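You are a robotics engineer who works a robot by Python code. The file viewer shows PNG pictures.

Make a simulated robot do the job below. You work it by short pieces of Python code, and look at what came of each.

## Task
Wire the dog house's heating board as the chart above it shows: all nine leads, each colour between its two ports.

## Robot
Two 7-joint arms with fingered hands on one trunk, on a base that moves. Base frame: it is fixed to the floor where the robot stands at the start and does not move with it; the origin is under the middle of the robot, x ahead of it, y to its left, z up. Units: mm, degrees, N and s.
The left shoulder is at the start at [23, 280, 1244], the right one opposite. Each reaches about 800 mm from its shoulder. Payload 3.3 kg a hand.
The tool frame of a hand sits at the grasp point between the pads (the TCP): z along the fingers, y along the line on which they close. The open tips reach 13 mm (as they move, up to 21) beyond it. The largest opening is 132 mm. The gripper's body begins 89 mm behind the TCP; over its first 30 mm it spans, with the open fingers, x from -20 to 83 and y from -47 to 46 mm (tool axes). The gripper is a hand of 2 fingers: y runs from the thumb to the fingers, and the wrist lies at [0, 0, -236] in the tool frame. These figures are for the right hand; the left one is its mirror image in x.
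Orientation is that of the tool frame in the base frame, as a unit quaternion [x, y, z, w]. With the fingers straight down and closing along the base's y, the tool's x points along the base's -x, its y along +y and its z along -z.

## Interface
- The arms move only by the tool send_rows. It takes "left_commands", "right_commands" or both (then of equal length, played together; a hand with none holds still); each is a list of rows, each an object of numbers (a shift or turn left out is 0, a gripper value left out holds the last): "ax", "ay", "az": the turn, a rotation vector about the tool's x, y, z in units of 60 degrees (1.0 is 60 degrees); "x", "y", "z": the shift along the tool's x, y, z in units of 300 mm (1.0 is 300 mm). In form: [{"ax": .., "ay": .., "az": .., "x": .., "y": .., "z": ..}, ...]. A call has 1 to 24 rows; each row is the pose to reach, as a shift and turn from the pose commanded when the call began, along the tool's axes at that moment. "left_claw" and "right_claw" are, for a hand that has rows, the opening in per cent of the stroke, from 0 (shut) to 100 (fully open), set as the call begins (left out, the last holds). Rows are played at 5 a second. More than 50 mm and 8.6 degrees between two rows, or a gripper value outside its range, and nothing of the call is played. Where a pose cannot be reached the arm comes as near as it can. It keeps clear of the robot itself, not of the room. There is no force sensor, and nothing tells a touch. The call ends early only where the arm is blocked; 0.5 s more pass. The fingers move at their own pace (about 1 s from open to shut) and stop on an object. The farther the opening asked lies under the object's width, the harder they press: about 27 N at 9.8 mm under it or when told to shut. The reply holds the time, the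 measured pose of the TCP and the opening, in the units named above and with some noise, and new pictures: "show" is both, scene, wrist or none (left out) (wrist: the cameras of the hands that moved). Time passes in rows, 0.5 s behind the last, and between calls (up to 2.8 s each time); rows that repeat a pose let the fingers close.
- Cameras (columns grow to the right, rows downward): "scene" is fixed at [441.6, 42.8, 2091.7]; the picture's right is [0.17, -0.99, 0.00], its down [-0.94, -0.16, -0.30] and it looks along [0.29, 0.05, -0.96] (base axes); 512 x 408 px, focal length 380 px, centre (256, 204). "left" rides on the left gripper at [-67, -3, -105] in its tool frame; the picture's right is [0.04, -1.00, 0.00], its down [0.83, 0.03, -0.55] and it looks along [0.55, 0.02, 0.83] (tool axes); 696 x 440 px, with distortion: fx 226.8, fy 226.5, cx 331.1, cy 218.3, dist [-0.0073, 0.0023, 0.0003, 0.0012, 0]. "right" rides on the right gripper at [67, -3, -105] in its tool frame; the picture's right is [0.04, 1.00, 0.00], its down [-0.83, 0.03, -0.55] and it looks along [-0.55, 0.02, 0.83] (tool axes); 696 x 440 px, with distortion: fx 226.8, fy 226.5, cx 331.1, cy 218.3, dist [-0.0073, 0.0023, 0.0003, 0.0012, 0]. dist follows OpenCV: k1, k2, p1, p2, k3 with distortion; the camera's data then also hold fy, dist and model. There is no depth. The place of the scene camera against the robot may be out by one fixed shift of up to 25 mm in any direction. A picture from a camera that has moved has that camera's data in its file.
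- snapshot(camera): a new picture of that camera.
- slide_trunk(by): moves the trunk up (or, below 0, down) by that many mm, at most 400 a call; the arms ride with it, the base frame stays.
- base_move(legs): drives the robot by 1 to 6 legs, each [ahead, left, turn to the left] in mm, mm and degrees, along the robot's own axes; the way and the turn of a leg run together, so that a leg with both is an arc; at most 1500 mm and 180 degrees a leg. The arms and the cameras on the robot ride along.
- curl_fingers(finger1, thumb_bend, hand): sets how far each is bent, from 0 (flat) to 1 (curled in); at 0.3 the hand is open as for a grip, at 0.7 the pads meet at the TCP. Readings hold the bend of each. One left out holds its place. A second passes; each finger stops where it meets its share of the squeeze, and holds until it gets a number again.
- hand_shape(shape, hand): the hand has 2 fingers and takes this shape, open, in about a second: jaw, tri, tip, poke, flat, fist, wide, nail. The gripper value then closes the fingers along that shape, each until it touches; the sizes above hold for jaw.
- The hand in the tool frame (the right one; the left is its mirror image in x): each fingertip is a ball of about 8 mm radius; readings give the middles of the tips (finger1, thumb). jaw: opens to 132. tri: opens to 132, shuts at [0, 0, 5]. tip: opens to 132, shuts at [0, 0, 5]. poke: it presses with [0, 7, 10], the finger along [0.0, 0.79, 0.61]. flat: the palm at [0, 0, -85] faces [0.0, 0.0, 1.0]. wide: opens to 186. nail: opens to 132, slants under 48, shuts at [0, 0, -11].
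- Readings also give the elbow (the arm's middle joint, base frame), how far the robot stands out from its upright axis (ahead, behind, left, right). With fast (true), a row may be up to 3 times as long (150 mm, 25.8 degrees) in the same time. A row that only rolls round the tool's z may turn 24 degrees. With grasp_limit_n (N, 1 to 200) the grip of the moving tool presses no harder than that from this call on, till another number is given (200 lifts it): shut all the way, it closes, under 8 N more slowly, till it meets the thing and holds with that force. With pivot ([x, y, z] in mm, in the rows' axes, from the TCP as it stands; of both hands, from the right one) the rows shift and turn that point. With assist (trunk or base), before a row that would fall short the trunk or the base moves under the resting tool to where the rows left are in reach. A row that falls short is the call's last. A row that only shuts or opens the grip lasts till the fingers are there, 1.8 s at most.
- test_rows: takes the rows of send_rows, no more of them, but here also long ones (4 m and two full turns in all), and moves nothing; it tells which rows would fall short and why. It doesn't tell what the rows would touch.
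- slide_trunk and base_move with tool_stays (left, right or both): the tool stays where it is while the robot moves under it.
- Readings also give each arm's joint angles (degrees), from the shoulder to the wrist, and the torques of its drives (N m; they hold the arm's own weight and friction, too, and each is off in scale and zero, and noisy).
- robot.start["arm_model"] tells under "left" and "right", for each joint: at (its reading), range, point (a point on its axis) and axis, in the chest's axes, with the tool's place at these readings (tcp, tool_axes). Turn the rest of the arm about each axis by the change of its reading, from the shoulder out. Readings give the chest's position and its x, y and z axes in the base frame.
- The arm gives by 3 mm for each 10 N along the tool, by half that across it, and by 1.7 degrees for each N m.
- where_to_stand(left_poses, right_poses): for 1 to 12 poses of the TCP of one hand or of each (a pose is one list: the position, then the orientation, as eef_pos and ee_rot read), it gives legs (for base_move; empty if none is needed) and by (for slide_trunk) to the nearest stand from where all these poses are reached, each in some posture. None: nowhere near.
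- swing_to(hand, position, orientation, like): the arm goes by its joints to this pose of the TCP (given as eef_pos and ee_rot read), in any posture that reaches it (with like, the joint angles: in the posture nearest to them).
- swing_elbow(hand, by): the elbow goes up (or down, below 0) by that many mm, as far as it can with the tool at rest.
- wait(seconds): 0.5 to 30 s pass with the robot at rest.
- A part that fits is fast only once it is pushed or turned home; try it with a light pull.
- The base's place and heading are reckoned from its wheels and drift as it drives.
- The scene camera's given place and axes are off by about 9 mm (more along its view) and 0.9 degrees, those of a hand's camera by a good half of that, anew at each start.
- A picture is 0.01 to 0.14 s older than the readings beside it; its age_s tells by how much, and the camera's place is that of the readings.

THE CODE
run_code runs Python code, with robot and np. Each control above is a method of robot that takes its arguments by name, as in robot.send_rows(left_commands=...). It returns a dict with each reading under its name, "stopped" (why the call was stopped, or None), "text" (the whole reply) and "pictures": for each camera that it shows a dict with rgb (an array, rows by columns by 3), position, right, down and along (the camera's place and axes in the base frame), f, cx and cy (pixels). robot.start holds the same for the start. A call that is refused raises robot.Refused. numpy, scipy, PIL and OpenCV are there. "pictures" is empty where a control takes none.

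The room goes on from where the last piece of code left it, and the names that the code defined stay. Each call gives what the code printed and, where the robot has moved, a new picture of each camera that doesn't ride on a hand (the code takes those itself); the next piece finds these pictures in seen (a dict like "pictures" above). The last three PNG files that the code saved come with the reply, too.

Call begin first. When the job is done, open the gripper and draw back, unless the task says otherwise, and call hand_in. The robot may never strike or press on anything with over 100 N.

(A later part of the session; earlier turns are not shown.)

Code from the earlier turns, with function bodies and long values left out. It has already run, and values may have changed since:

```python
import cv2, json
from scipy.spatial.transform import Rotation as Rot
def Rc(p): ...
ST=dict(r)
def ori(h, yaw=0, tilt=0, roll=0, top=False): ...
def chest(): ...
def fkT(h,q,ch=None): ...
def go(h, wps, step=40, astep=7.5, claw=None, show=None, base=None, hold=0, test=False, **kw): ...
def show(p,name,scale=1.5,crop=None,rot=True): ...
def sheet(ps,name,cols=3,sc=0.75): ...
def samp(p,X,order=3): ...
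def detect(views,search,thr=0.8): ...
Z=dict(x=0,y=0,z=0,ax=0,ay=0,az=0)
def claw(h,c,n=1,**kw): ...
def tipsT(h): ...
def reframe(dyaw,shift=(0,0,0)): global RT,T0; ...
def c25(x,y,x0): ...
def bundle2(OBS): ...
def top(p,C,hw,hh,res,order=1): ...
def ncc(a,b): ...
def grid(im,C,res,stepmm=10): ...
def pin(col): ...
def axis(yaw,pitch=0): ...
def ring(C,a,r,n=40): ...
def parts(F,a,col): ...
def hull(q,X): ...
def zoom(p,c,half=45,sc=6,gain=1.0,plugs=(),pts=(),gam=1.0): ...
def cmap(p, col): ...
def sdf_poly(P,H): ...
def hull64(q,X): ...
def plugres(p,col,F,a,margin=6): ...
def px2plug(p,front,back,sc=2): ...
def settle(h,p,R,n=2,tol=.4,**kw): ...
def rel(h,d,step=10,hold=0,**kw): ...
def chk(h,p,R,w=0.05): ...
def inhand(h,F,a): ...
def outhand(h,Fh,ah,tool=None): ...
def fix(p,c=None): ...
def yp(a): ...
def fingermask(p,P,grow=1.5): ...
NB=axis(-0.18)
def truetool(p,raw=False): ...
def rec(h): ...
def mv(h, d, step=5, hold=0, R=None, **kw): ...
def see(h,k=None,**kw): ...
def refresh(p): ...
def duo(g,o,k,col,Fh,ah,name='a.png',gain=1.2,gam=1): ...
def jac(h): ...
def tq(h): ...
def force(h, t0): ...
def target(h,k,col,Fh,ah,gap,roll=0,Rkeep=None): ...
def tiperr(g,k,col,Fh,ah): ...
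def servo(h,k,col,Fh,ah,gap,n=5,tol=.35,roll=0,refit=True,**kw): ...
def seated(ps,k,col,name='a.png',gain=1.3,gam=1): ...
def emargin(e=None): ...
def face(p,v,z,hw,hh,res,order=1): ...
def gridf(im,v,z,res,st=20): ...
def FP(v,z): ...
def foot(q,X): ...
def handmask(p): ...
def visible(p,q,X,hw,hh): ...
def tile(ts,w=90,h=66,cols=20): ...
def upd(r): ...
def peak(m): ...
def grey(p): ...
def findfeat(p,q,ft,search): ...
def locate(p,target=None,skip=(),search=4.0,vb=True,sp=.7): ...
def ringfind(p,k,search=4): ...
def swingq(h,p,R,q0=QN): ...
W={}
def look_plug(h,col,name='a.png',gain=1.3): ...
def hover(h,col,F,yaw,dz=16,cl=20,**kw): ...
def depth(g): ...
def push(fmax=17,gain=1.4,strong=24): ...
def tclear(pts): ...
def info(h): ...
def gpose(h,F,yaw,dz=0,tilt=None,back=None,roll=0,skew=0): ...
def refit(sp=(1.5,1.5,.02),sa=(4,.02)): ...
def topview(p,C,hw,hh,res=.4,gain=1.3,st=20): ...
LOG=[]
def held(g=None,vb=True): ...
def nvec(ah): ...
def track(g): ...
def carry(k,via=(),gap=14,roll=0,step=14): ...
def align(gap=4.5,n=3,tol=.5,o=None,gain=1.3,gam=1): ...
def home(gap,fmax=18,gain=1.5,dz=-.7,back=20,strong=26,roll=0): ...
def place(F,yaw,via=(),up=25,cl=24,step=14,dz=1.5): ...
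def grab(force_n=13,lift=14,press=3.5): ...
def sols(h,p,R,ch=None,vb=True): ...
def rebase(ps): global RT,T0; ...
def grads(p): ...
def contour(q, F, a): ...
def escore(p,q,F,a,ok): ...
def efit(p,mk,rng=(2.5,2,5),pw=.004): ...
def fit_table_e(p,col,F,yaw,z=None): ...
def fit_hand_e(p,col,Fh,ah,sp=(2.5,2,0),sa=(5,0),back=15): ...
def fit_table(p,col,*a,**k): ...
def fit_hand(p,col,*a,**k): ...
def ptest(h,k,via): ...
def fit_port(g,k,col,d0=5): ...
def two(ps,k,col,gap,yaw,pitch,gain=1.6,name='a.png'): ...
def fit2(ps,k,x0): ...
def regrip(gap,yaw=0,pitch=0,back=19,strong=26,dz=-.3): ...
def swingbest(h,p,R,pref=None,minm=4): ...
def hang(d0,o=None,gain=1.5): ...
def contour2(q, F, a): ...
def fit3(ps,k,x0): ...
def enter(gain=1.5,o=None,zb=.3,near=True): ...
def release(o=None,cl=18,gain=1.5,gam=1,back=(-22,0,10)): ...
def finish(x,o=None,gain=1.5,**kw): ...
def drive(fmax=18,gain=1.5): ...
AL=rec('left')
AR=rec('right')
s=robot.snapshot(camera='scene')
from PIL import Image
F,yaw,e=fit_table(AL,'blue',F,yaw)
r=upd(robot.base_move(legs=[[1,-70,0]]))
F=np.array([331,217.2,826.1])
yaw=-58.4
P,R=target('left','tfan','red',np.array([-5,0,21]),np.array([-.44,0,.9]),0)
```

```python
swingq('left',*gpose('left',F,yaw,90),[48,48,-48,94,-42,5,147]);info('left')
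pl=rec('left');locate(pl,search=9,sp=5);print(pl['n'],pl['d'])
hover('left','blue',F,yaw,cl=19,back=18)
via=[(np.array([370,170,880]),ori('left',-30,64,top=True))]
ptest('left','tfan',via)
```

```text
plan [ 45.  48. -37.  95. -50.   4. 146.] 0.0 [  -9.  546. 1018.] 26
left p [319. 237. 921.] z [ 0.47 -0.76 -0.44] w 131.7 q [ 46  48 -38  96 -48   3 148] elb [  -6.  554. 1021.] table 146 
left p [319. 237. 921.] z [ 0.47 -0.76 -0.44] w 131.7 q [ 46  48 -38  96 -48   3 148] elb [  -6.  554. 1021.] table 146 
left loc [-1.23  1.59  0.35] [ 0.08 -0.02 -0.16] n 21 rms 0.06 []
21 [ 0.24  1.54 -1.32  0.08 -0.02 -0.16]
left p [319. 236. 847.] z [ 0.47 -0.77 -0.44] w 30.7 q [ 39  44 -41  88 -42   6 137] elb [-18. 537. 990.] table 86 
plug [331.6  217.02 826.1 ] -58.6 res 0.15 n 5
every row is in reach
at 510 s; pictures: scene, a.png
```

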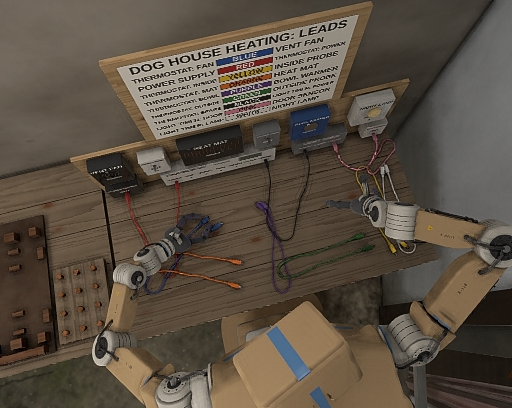

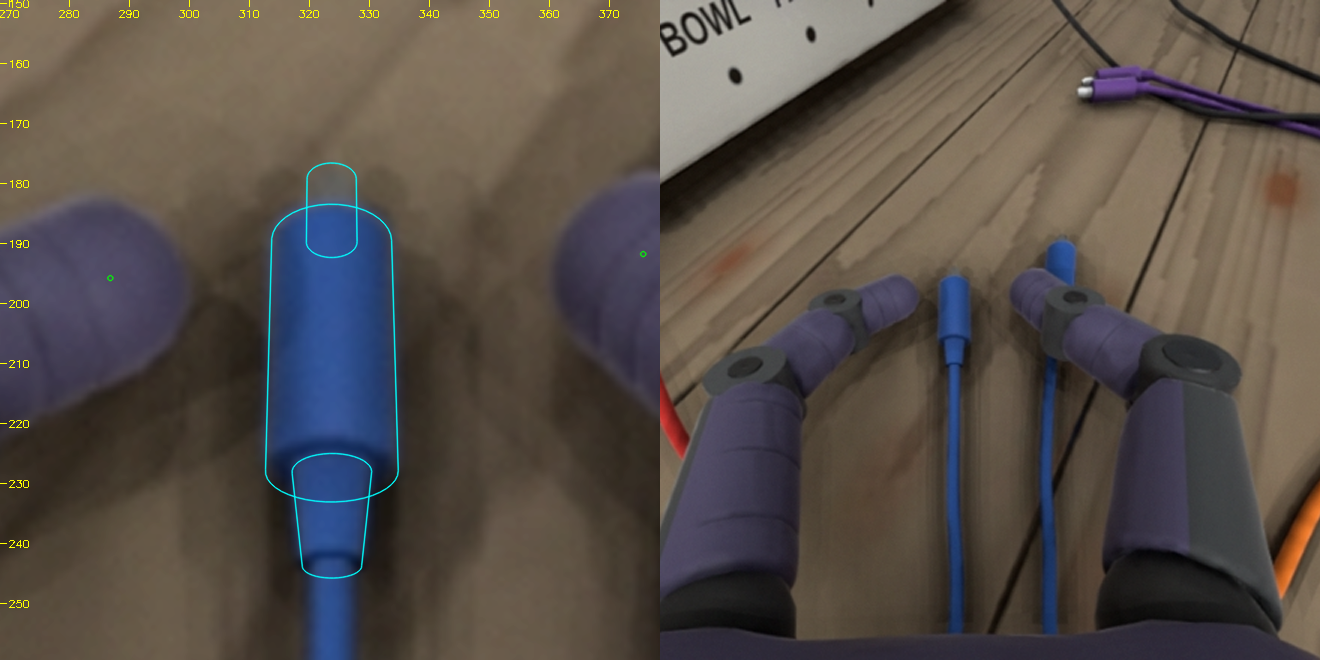

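```python
grab()
carry('tfan',via,step=12)
align(gain=1.3,gap=6)
```

```text
plug [331.96 217.06 826.1 ] -58.7 res 0.15 n 2
touch 3 [ 1.76 -1.53 -4.28] ball height 9.5 n 2 roll -0.0
held [-5.43 -0.49 21.85] [-0.44 -0.    0.9 ] w 8.6 ball 9.3 res 0.16 [ 0.67  0.88 -3.87]
  held t=517 w=8.2 [0.02 0.16 0.17] [[-0.1, 11.2, 5.1], [0.2, -13.4, 4.7]]
 via [ 0.15  0.13 -1.11]
left p [432. 130. 870.] z [ 0.9   0.   -0.45] w 7.9 q [ 50   3 -67  72  30 -61 131] elb [ 49. 336. 965.] table 83 
left loc [-0.9   1.34 -0.3 ] [ 0.18 -0.06 -0.17] n 22 rms 0.13 [('tfan', array([ 0.05, -0.11]))]
 arrived [-0.98 -0.24 -2.7 ]
 servo [-16.84   0.9    0.3 ] [-3.74 -0.11] 22 0
GRIP CHANGED [ 1.64 18.97  0.   16.07 -0.  ] 0.0
Traceback (most recent call last):
  File "code100", line 4, in <module>
    align(gain=1.3,gap=6)
    ~~~~~^^^^^^^^^^^^^^^^
  File "code60", line 27, in align
    g=see(h,None,skip=[k],vb=False);x=track(g)
                                      ~~~~~^^^
  File "code60", line 8, in track
    print('GRIP CHANGED',x,ST[W['h']+'_width']);sheet(LOG[-8:],'a.png',4,1.25);raise RuntimeError('grip')
                                                                               ^^^^^^^^^^^^^^^^^^^^^^^^^^
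RuntimeError: grip
at 524 s; pictures: scene, a.png
```

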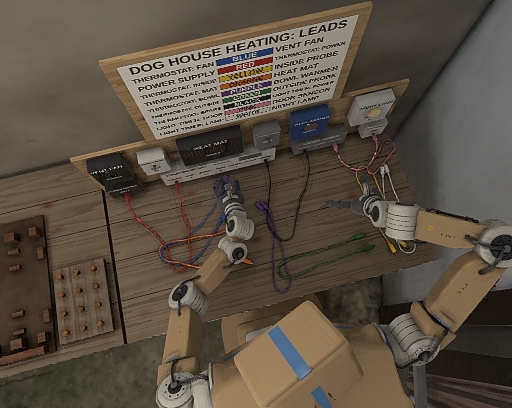

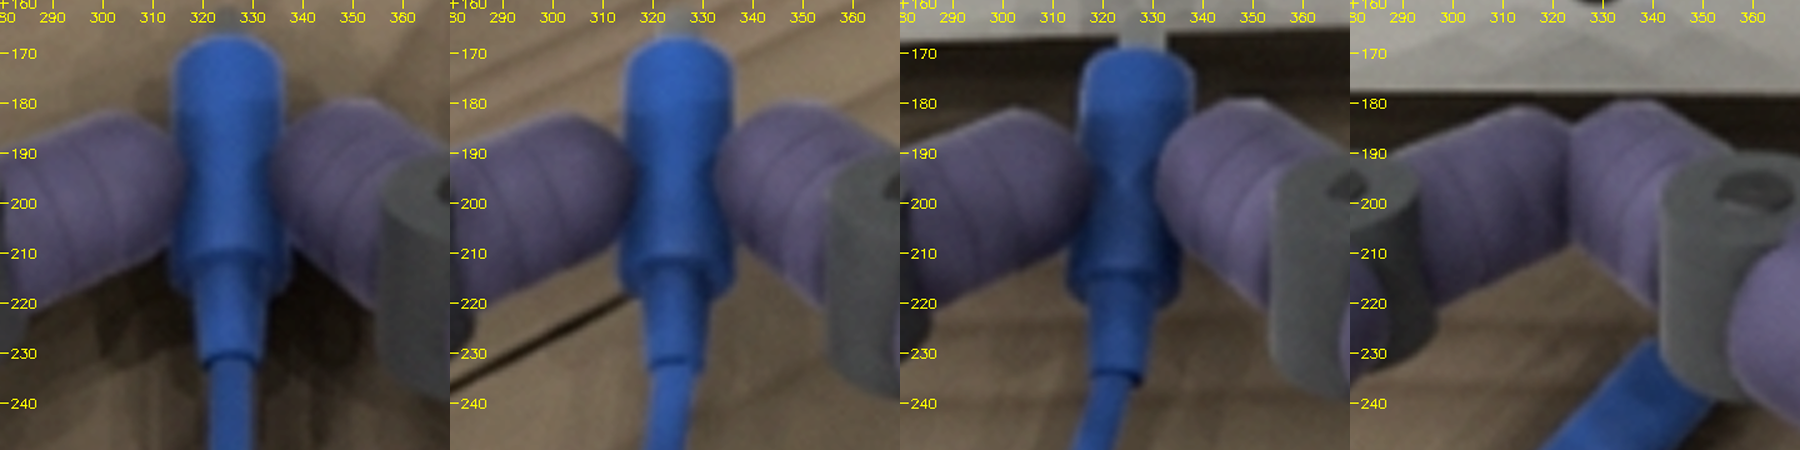

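```python
mv('left',[-70,10,45],step=15)
claw('left',25,3)
g=see('left');show(g,'a.png',2,rot=False);print(ST['left_fingertips'],ST['left_width'],ST['left_bend'])
r=upd(robot.hand_shape(shape='nail',hand='left'));print(ST['left_fingertips'],ST['left_width'],ST['left_bend'])
ims=[]
for c in [50,36,25,15,10,0]:
    claw('left',c,4,grasp_limit_n=8);p=rec('left');print(c,ST['left_fingertips'],ST['left_width'],ST['left_bend']);ims.append(zoom(p,np.array([325,235]),100,3,1.4))
sheet(ims,'b.png',3,1)
```

```text
left loc [-0.05  0.98 -0.14] [ 0.02 -0.04 -0.09] n 30 rms 0.07 []
[[0.0, 24.3, 4.4], [0.6, -25.2, 4.8]] 32.0 [0.6, 0.61]
[[-0.3, 73.2, 5.7], [-0.5, -73.5, 5.1]] 131.2 [0.3, 0.32]
50 [[-0.1, 41.1, 1.2], [-0.1, -41.3, 1.0]] 66.3 [0.51, 0.44]
36 [[0.2, 30.9, -11.2], [-0.2, -31.1, -11.4]] 48.1 [0.59, 0.4]
25 [[0.1, 23.5, -11.4], [-0.5, -25.3, -11.2]] 32.5 [0.65, 0.49]
15 [[-0.2, 17.6, -11.4], [-0.2, -17.9, -11.1]] 19.5 [0.7, 0.54]
10 [[0.4, 13.5, -10.8], [0.3, -14.1, -10.1]] 12.8 [0.72, 0.56]
0 [[-0.5, 4.5, -11.4], [-0.3, -7.2, -11.7]] 0.0 [0.76, 0.87]
at 540 s; pictures: scene, a.png, b.png
```

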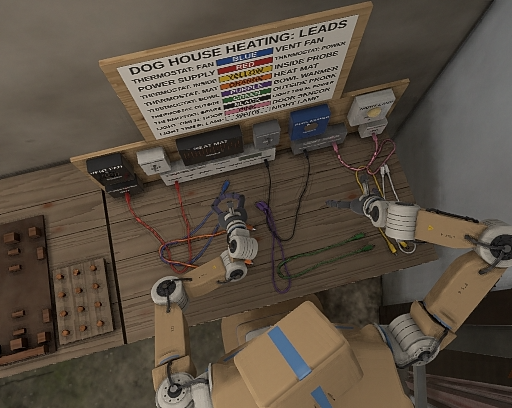

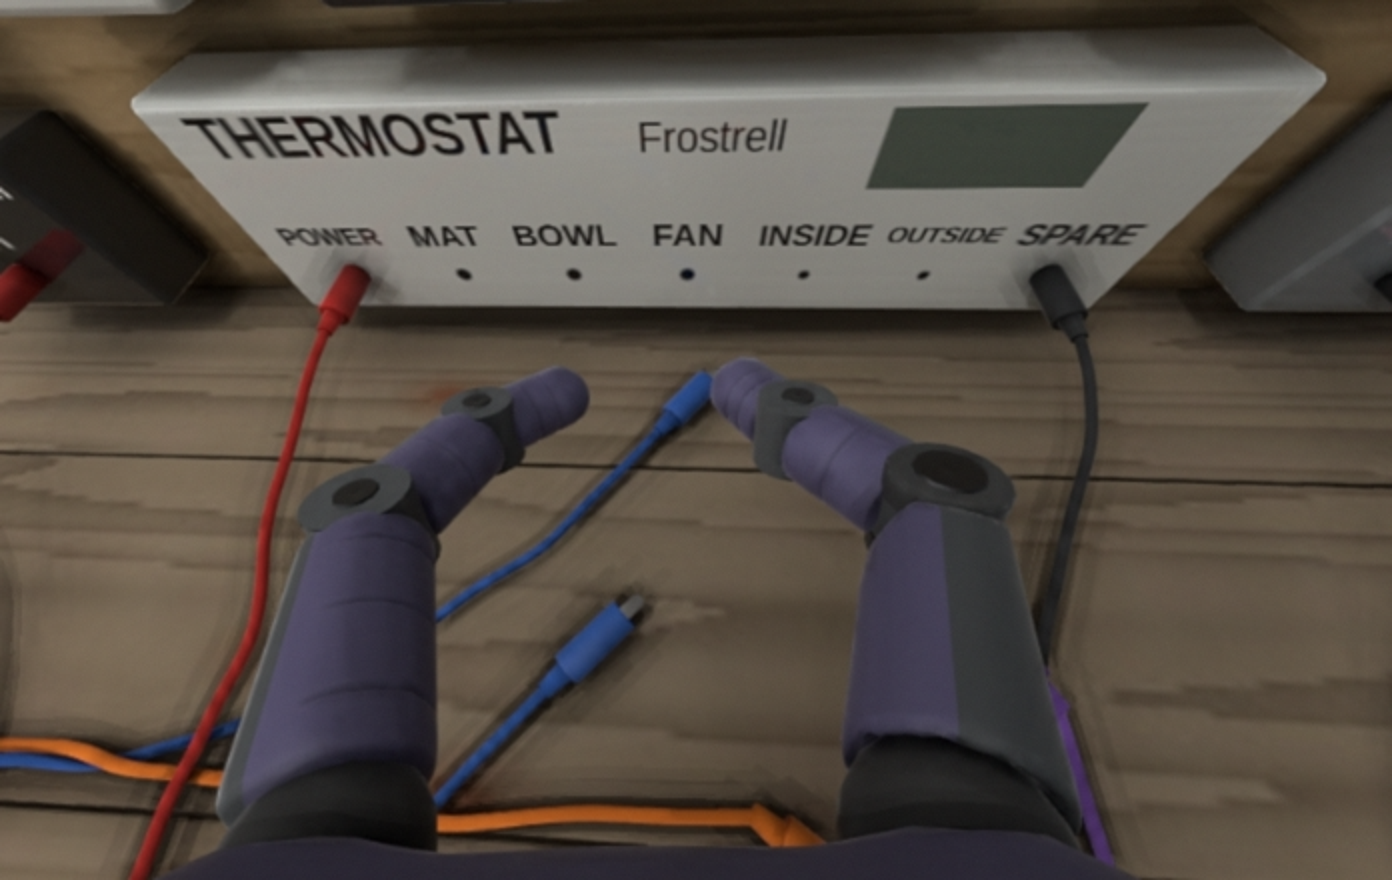

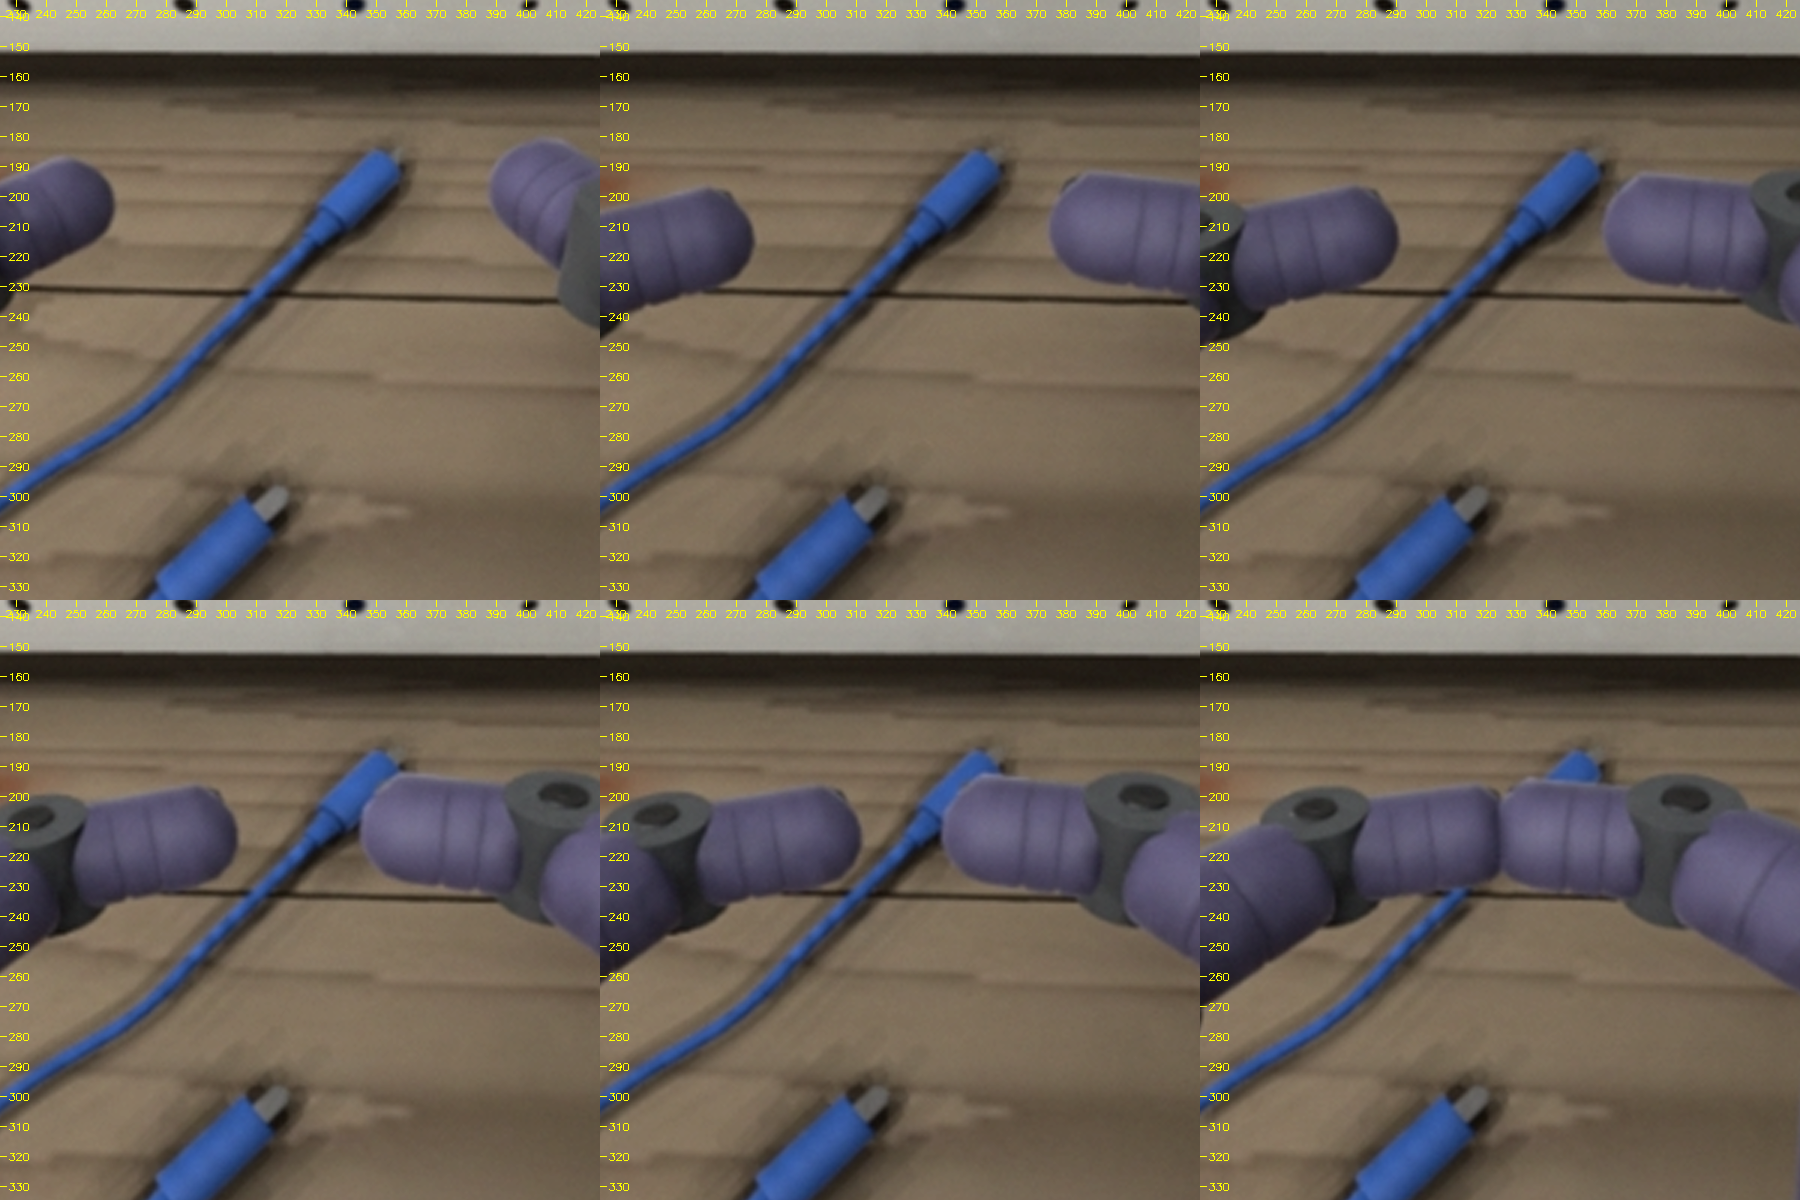

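```python
claw('left',30,2,grasp_limit_n=13)
r=upd(robot.hand_shape(shape='jaw',hand='left'));claw('left',40,4)
g=see('left');F,yaw=px2plug(g,(708,378),(672,416));F,yaw,e=fit_table(g,'blue',F,yaw);print(F,yaw,e)
go('left',gpose('left',F,yaw,45,back=18),claw=19,step=20);
hover('left','blue',F,yaw,cl=19,back=18)
```

```text
left loc [0.44 1.14 0.19] [ 0.07 -0.04 -0.13] n 30 rms 0.09 []
[444.21 118.49 826.1 ] -38.14378501774554 0.11267090347623342
left p [425. 131. 849.] z [ 0.71 -0.56 -0.44] w 25.8 q [ 41  13 -31  72 -30 -26 124] elb [ 27. 396. 945.] table 70 
plug [444.33 118.13 826.1 ] -38.5 res 0.15 n 11
at 547 s; pictures: scene, a.png
```

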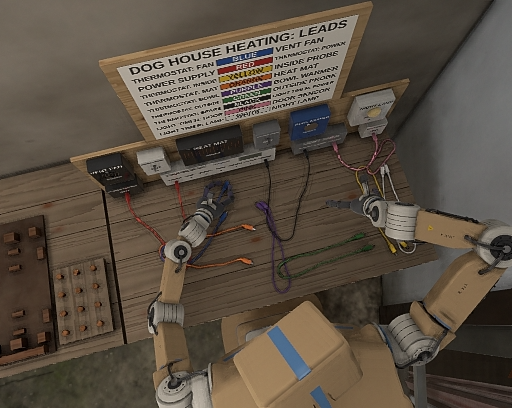

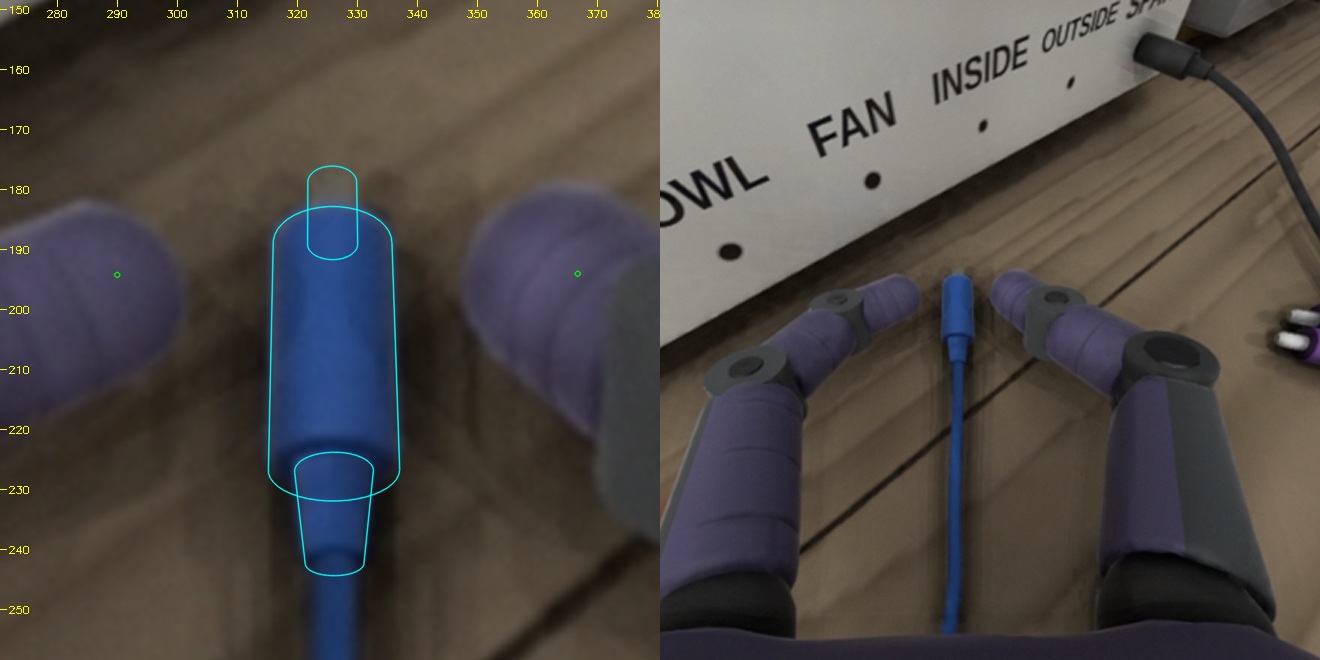

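```python
grab(force_n=6,lift=5)
def watch(n=8,dt=2):
    h=W['h']
    for i in range(n):
        ws=[]
        for j in range(int(dt*2)):
            upd(robot.wait(seconds=.5));ws.append(ST[h+'_width'])
        g=rec(h);F1,a1,x=held(g,False);print('t %.0f w %.2f'%(ST['clock'],np.mean(ws)),x[[0,1,3]])
        if np.mean(ws)<2:break
    sheet(LOG[-10:],'b.png',5,1)
watch(8,2)
```

```text
plug [444.29 118.23 826.1 ] -38.3 res 0.16 n 7
touch 2 [ 2.18 -1.32 -4.25] ball height 9.3 n 6 roll -0.2
held [-4.96 -2.01 21.16] [-0.43 -0.    0.9 ] w 9.0 ball 9.43 res 0.16 [-1.25  2.93 -4.05]
  held t=552 w=6.4 [ 0.41  1.01 -2.73] [[0.4, 11.1, 5.9], [-0.4, -15.0, 5.4]]
t 554 w 8.70 [-0.32 -0.25  1.01]
t 556 w 8.70 [-0.31 -0.24  0.99]
t 558 w 8.70 [-0.29 -0.24  0.99]
t 560 w 8.70 [-0.29 -0.23  0.95]
t 562 w 8.70 [-0.3  -0.24  0.98]
t 564 w 8.70 [-0.31 -0.24  0.98]
t 566 w 8.70 [-0.31 -0.24  0.97]
t 568 w 8.70 [-0.32 -0.24  0.99]
at 568 s; pictures: scene, a.png, b.png
```

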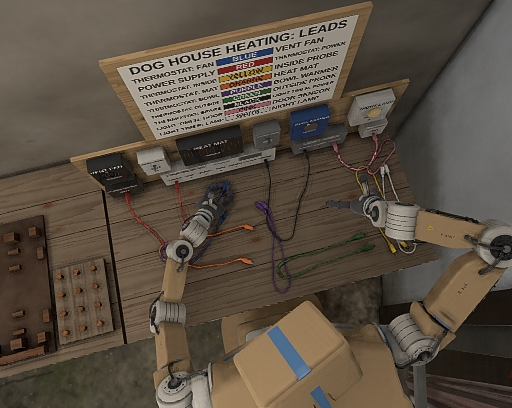

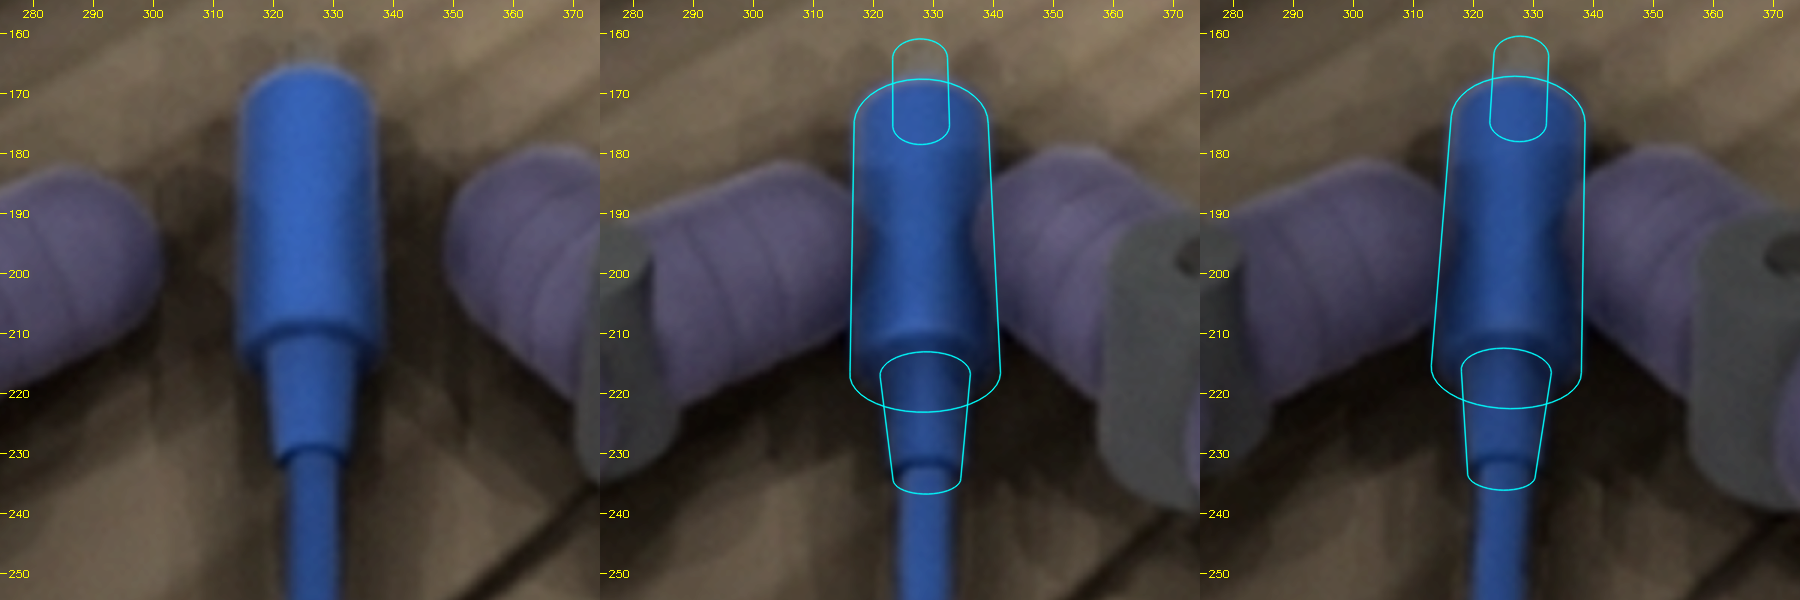

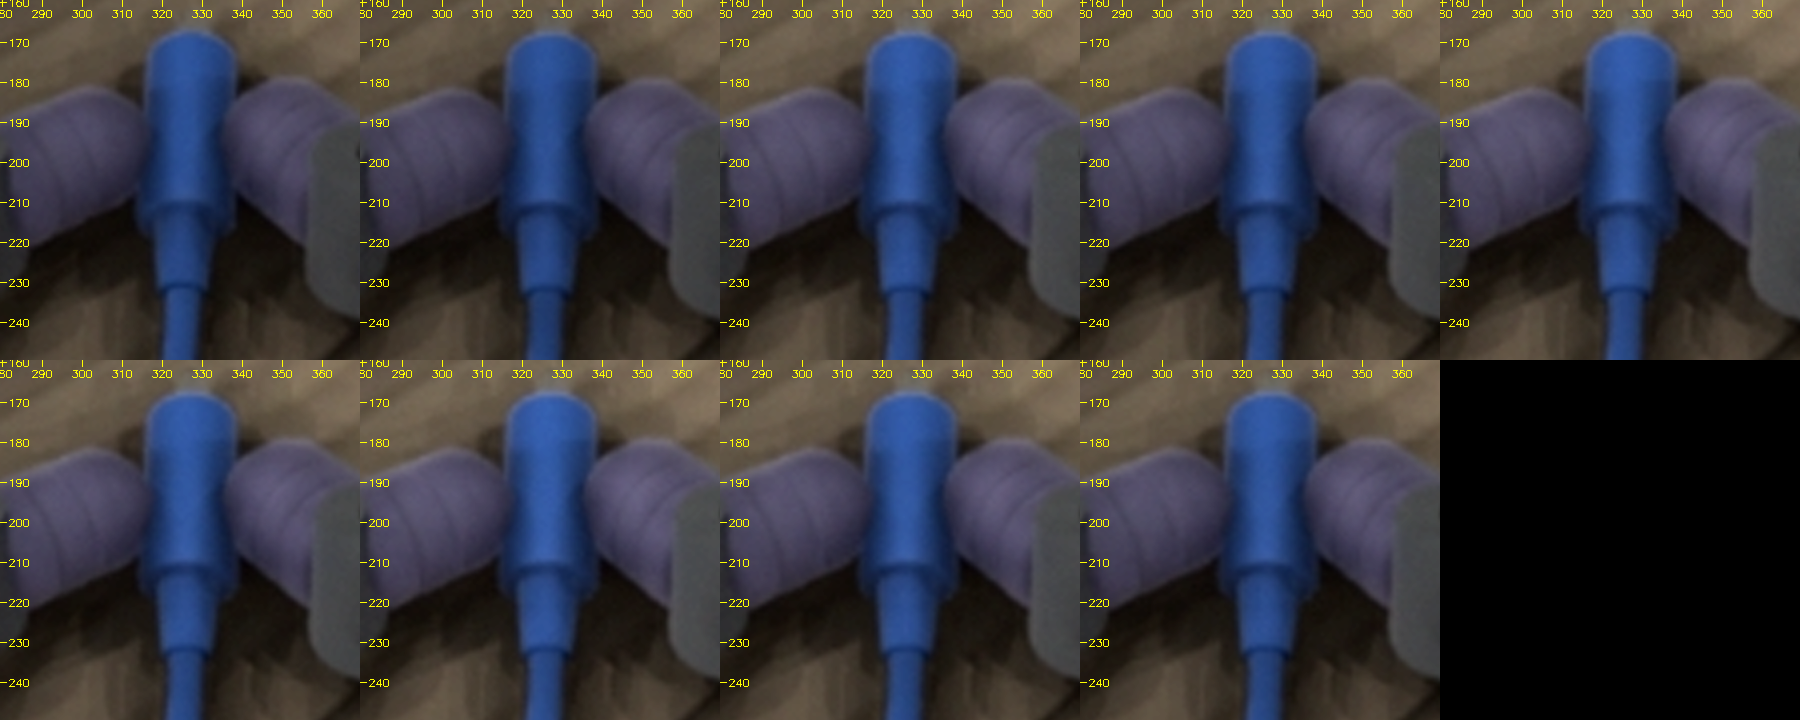

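```python
W['g']=see('left',vb=False);track(W['g'])
via=[(np.array([415,128,850]),ori('left',-22,64,top=True))]
carry('tfan',via,step=8)
print(ST['left_width'])
align(gain=1.3,gap=6);print(ST['left_width'])
```

```text
via [ 0.18  0.12 -0.35]
left p [432. 130. 870.] z [ 0.9   0.03 -0.43] w 6.8 q [ 44  -4 -56  68  41 -54 111] elb [ 29. 298. 947.] table 74 
left loc [-1.07  1.34  0.17] [ 0.11  0.02 -0.02] n 23 rms 0.13 [('tfan', array([ 0.06, -0.05]))]
 arrived [ 0.36 -0.47 -1.  ]
6.8
 servo [-15.56   0.19   0.9 ] [-1.4   0.16] 23 0
 servo [-6.87 -0.35 -0.82] [-1.46 -0.08] 21 [-0.52  0.09 -1.35]
GRIP CHANGED [ -7.02  13.37  -0.   -35.87  -0.  ] 0.0
Traceback (most recent call last):
  File "code104", line 6, in <module>
    align(gain=1.3,gap=6);print(ST['left_width'])
    ~~~~~^^^^^^^^^^^^^^^^
  File "code60", line 27, in align
    g=see(h,None,skip=[k],vb=False);x=track(g)
                                      ~~~~~^^^
  File "code60", line 8, in track
    print('GRIP CHANGED',x,ST[W['h']+'_width']);sheet(LOG[-8:],'a.png',4,1.25);raise RuntimeError('grip')
                                                                               ^^^^^^^^^^^^^^^^^^^^^^^^^^
RuntimeError: grip
at 575 s; pictures: scene, a.png
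```

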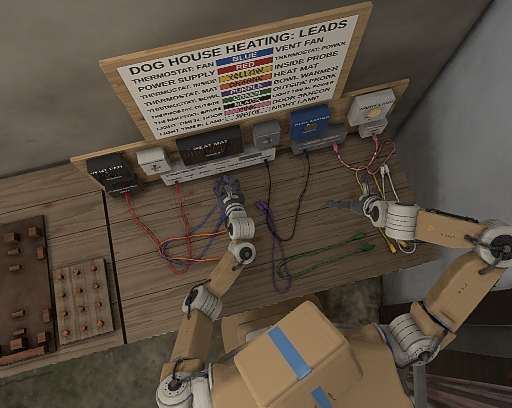

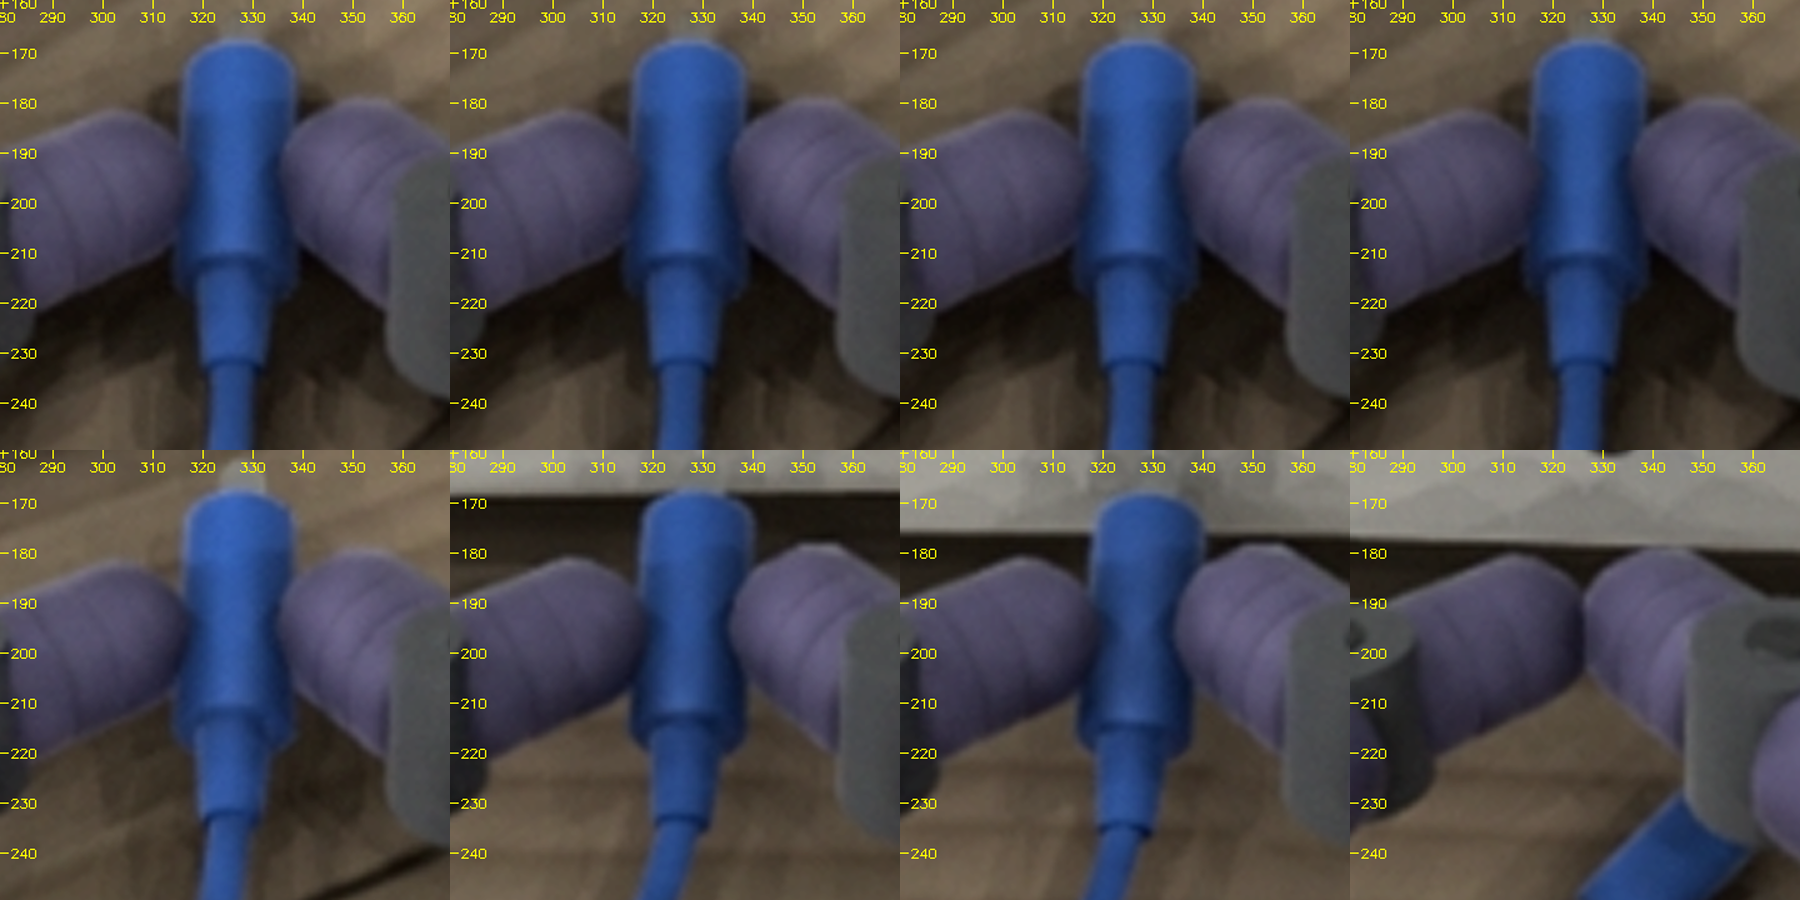

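```python
def pgap(g,col):
    m=cmap(g,col);m=cv2.resize(m[183:210,305:347].astype(np.float32),None,fx=1,fy=1);ref=np.median(m[5:22,19:23])
    return float(np.sort(np.clip(m/ref,0,1).sum(1))[:4].mean())
mv('left',[-35,10,10],step=15,claw=19,grasp_limit_n=13)
g=see('left');F,yaw,e=fit_table(g,'blue',np.array([444,118,826.1]),-38);print(F,yaw,e);show(g,'b.png',1.5,rot=False)
```

```text
left loc [-0.37  1.65  0.01] [ 0.09  0.   -0.08] n 28 rms 0.10 []
[451.26 109.11 826.1 ] -38.5860383277443 0.1036653031447281
at 576 s; pictures: scene, b.png
```

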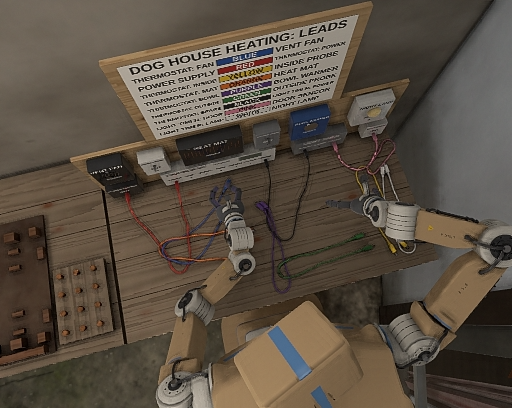

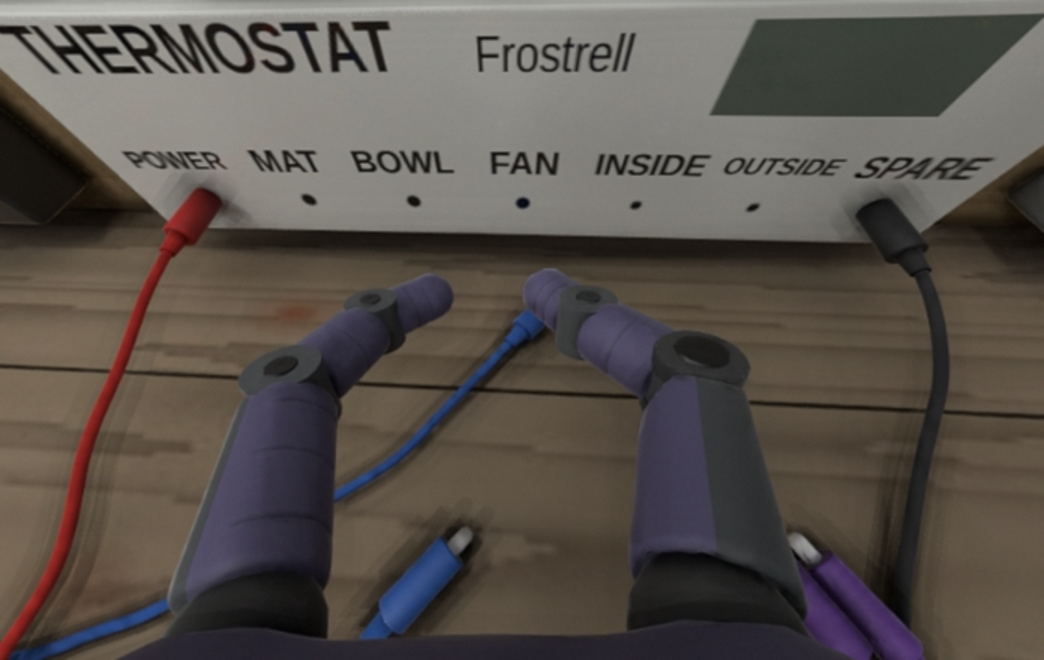

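```python
go('left',gpose('left',F,yaw,40,back=18),claw=19,step=20)
hover('left','blue',F,yaw,cl=19,back=18)
grab(force_n=6,lift=5)
def lg(tag=''):
    h=W['h'];g=rec(h);F1,a1,x=held(g,False);gp=pgap(g,W['col']);print(tag,'t %.1f w %.1f gap %.2f'%(ST['clock'],ST[h+'_width'],gp),x[[0,1,3]]);return ST[h+'_width']>2
lg('start')
a=axis(W['yaw'])
for i in range(6):
    mv('left',a*(-10 if i%2==0 else 10),step=4,hold=1)
    if not lg('shuttle'):break
sheet(LOG[-8:],'b.png',4,1)
```

```text
left p [434. 122. 847.] z [ 0.7  -0.56 -0.43] w 24.0 q [ 41   7 -24  67 -31 -27 116] elb [ 29. 373. 944.] table 68 
plug [449.81 109.55 826.1 ] -39.5 res 0.15 n 10
plug [449.89 109.61 826.1 ] -39.6 res 0.16 n 6
touch 2 [ 4.66 -3.09 -4.41] ball height 9.4 n 6 roll -0.0
held [-5.06 -1.33 21.45] [-0.43 -0.02  0.9 ] w 7.8 ball 9.47 res 0.16 [ 2.41 -0.49 -3.89]
  held t=584 w=8.5 [ 0.06  0.28 -1.3 ] [[-0.2, 12.4, 5.4], [-0.1, -13.6, 4.8]]
start t 583.5 w 8.5 gap 21.01 [ 0.01  0.01 -0.03]
shuttle t 584.6 w 7.0 gap 20.99 [0.28 0.16 1.6 ]
shuttle t 585.5 w 7.0 gap 20.95 [0.14 0.15 1.04]
shuttle t 586.6 w 7.0 gap 21.18 [0.28 0.2  1.53]
shuttle t 587.6 w 7.0 gap 20.97 [0.15 0.15 0.98]
shuttle t 588.7 w 7.0 gap 21.07 [0.27 0.2  1.48]
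shuttle t 589.8 w 7.0 gap 20.73 [0.16 0.16 0.95]
at 590 s; pictures: scene, a.png, b.png
```

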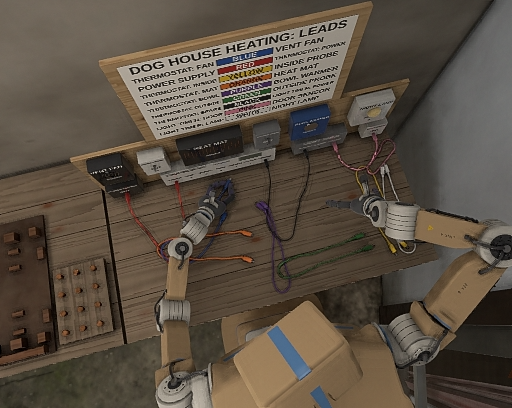

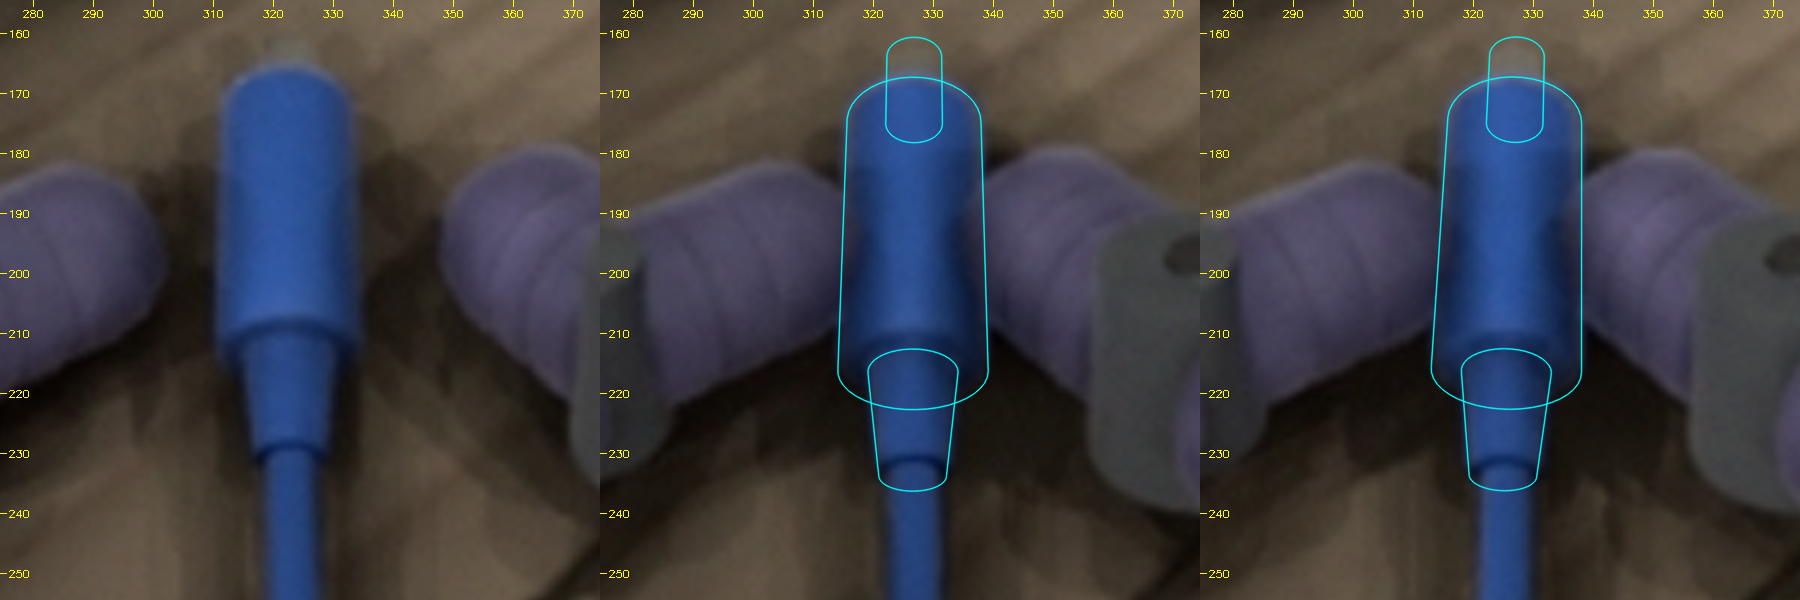

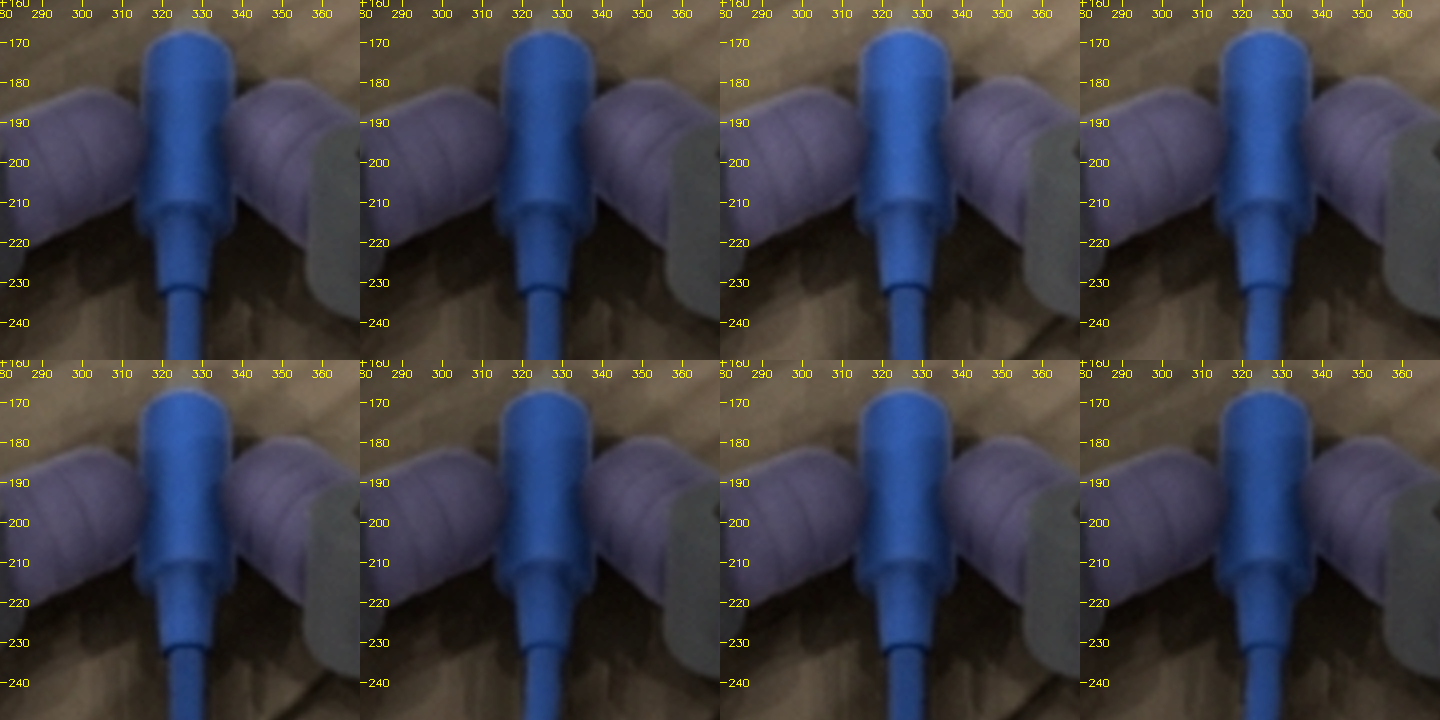

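```python
LOG.clear()
mv('left',[-25,-5,0],step=6,hold=1);lg('back')
for i in range(5):
    mv('left',[0,0,0],R=Rot.from_euler('z',10,degrees=True).as_matrix(),hold=1)
    if not lg('yaw %d'%(10*i+10)):break
    claw_=upd(robot.send_rows(left_commands=[Z]*5))
    if not lg('  dwell'):break
sheet(LOG[-10:],'b.png',5,1);show(rec('left'),'a.png',1.5,rot=False);info('left')
```

```text
back t 591.2 w 7.0 gap 21.23 [0.27 0.2  1.47]
yaw 10 t 591.9 w 6.9 gap 20.93 [0.24 0.24 0.83]
  dwell t 593.0 w 6.9 gap 20.91 [0.25 0.25 0.81]
yaw 20 t 594.0 w 5.9 gap 20.76 [ 0.2   0.58 -1.91]
  dwell t 595.2 w 5.8 gap 20.76 [ 0.23  0.63 -1.78]
yaw 30 t 596.1 w 6.9 gap 20.43 [ 0.03  0.37 -3.21]
  dwell t 597.5 w 6.8 gap 20.22 [-0.43  0.17 -1.59]
yaw 40 t 598.8 w 7.1 gap 19.15 [-0.99  0.19 -4.15]
  dwell t 600.1 w 6.8 gap 13.76 [-4.09 -0.22 -6.51]
yaw 50 t 601.7 w 6.4 gap 10.43 [ -4.6   -0.73 -14.71]
  dwell t 602.8 w 5.0 gap 10.03 [ -4.5   -0.35 -13.62]
left p [407. 117. 837.] z [ 0.89  0.16 -0.43] w 5.0 q [ 48 -10 -74  54  51 -60 125] elb [ 31. 266. 959.] table 45
at 603 s; pictures: scene, b.png, a.png
```

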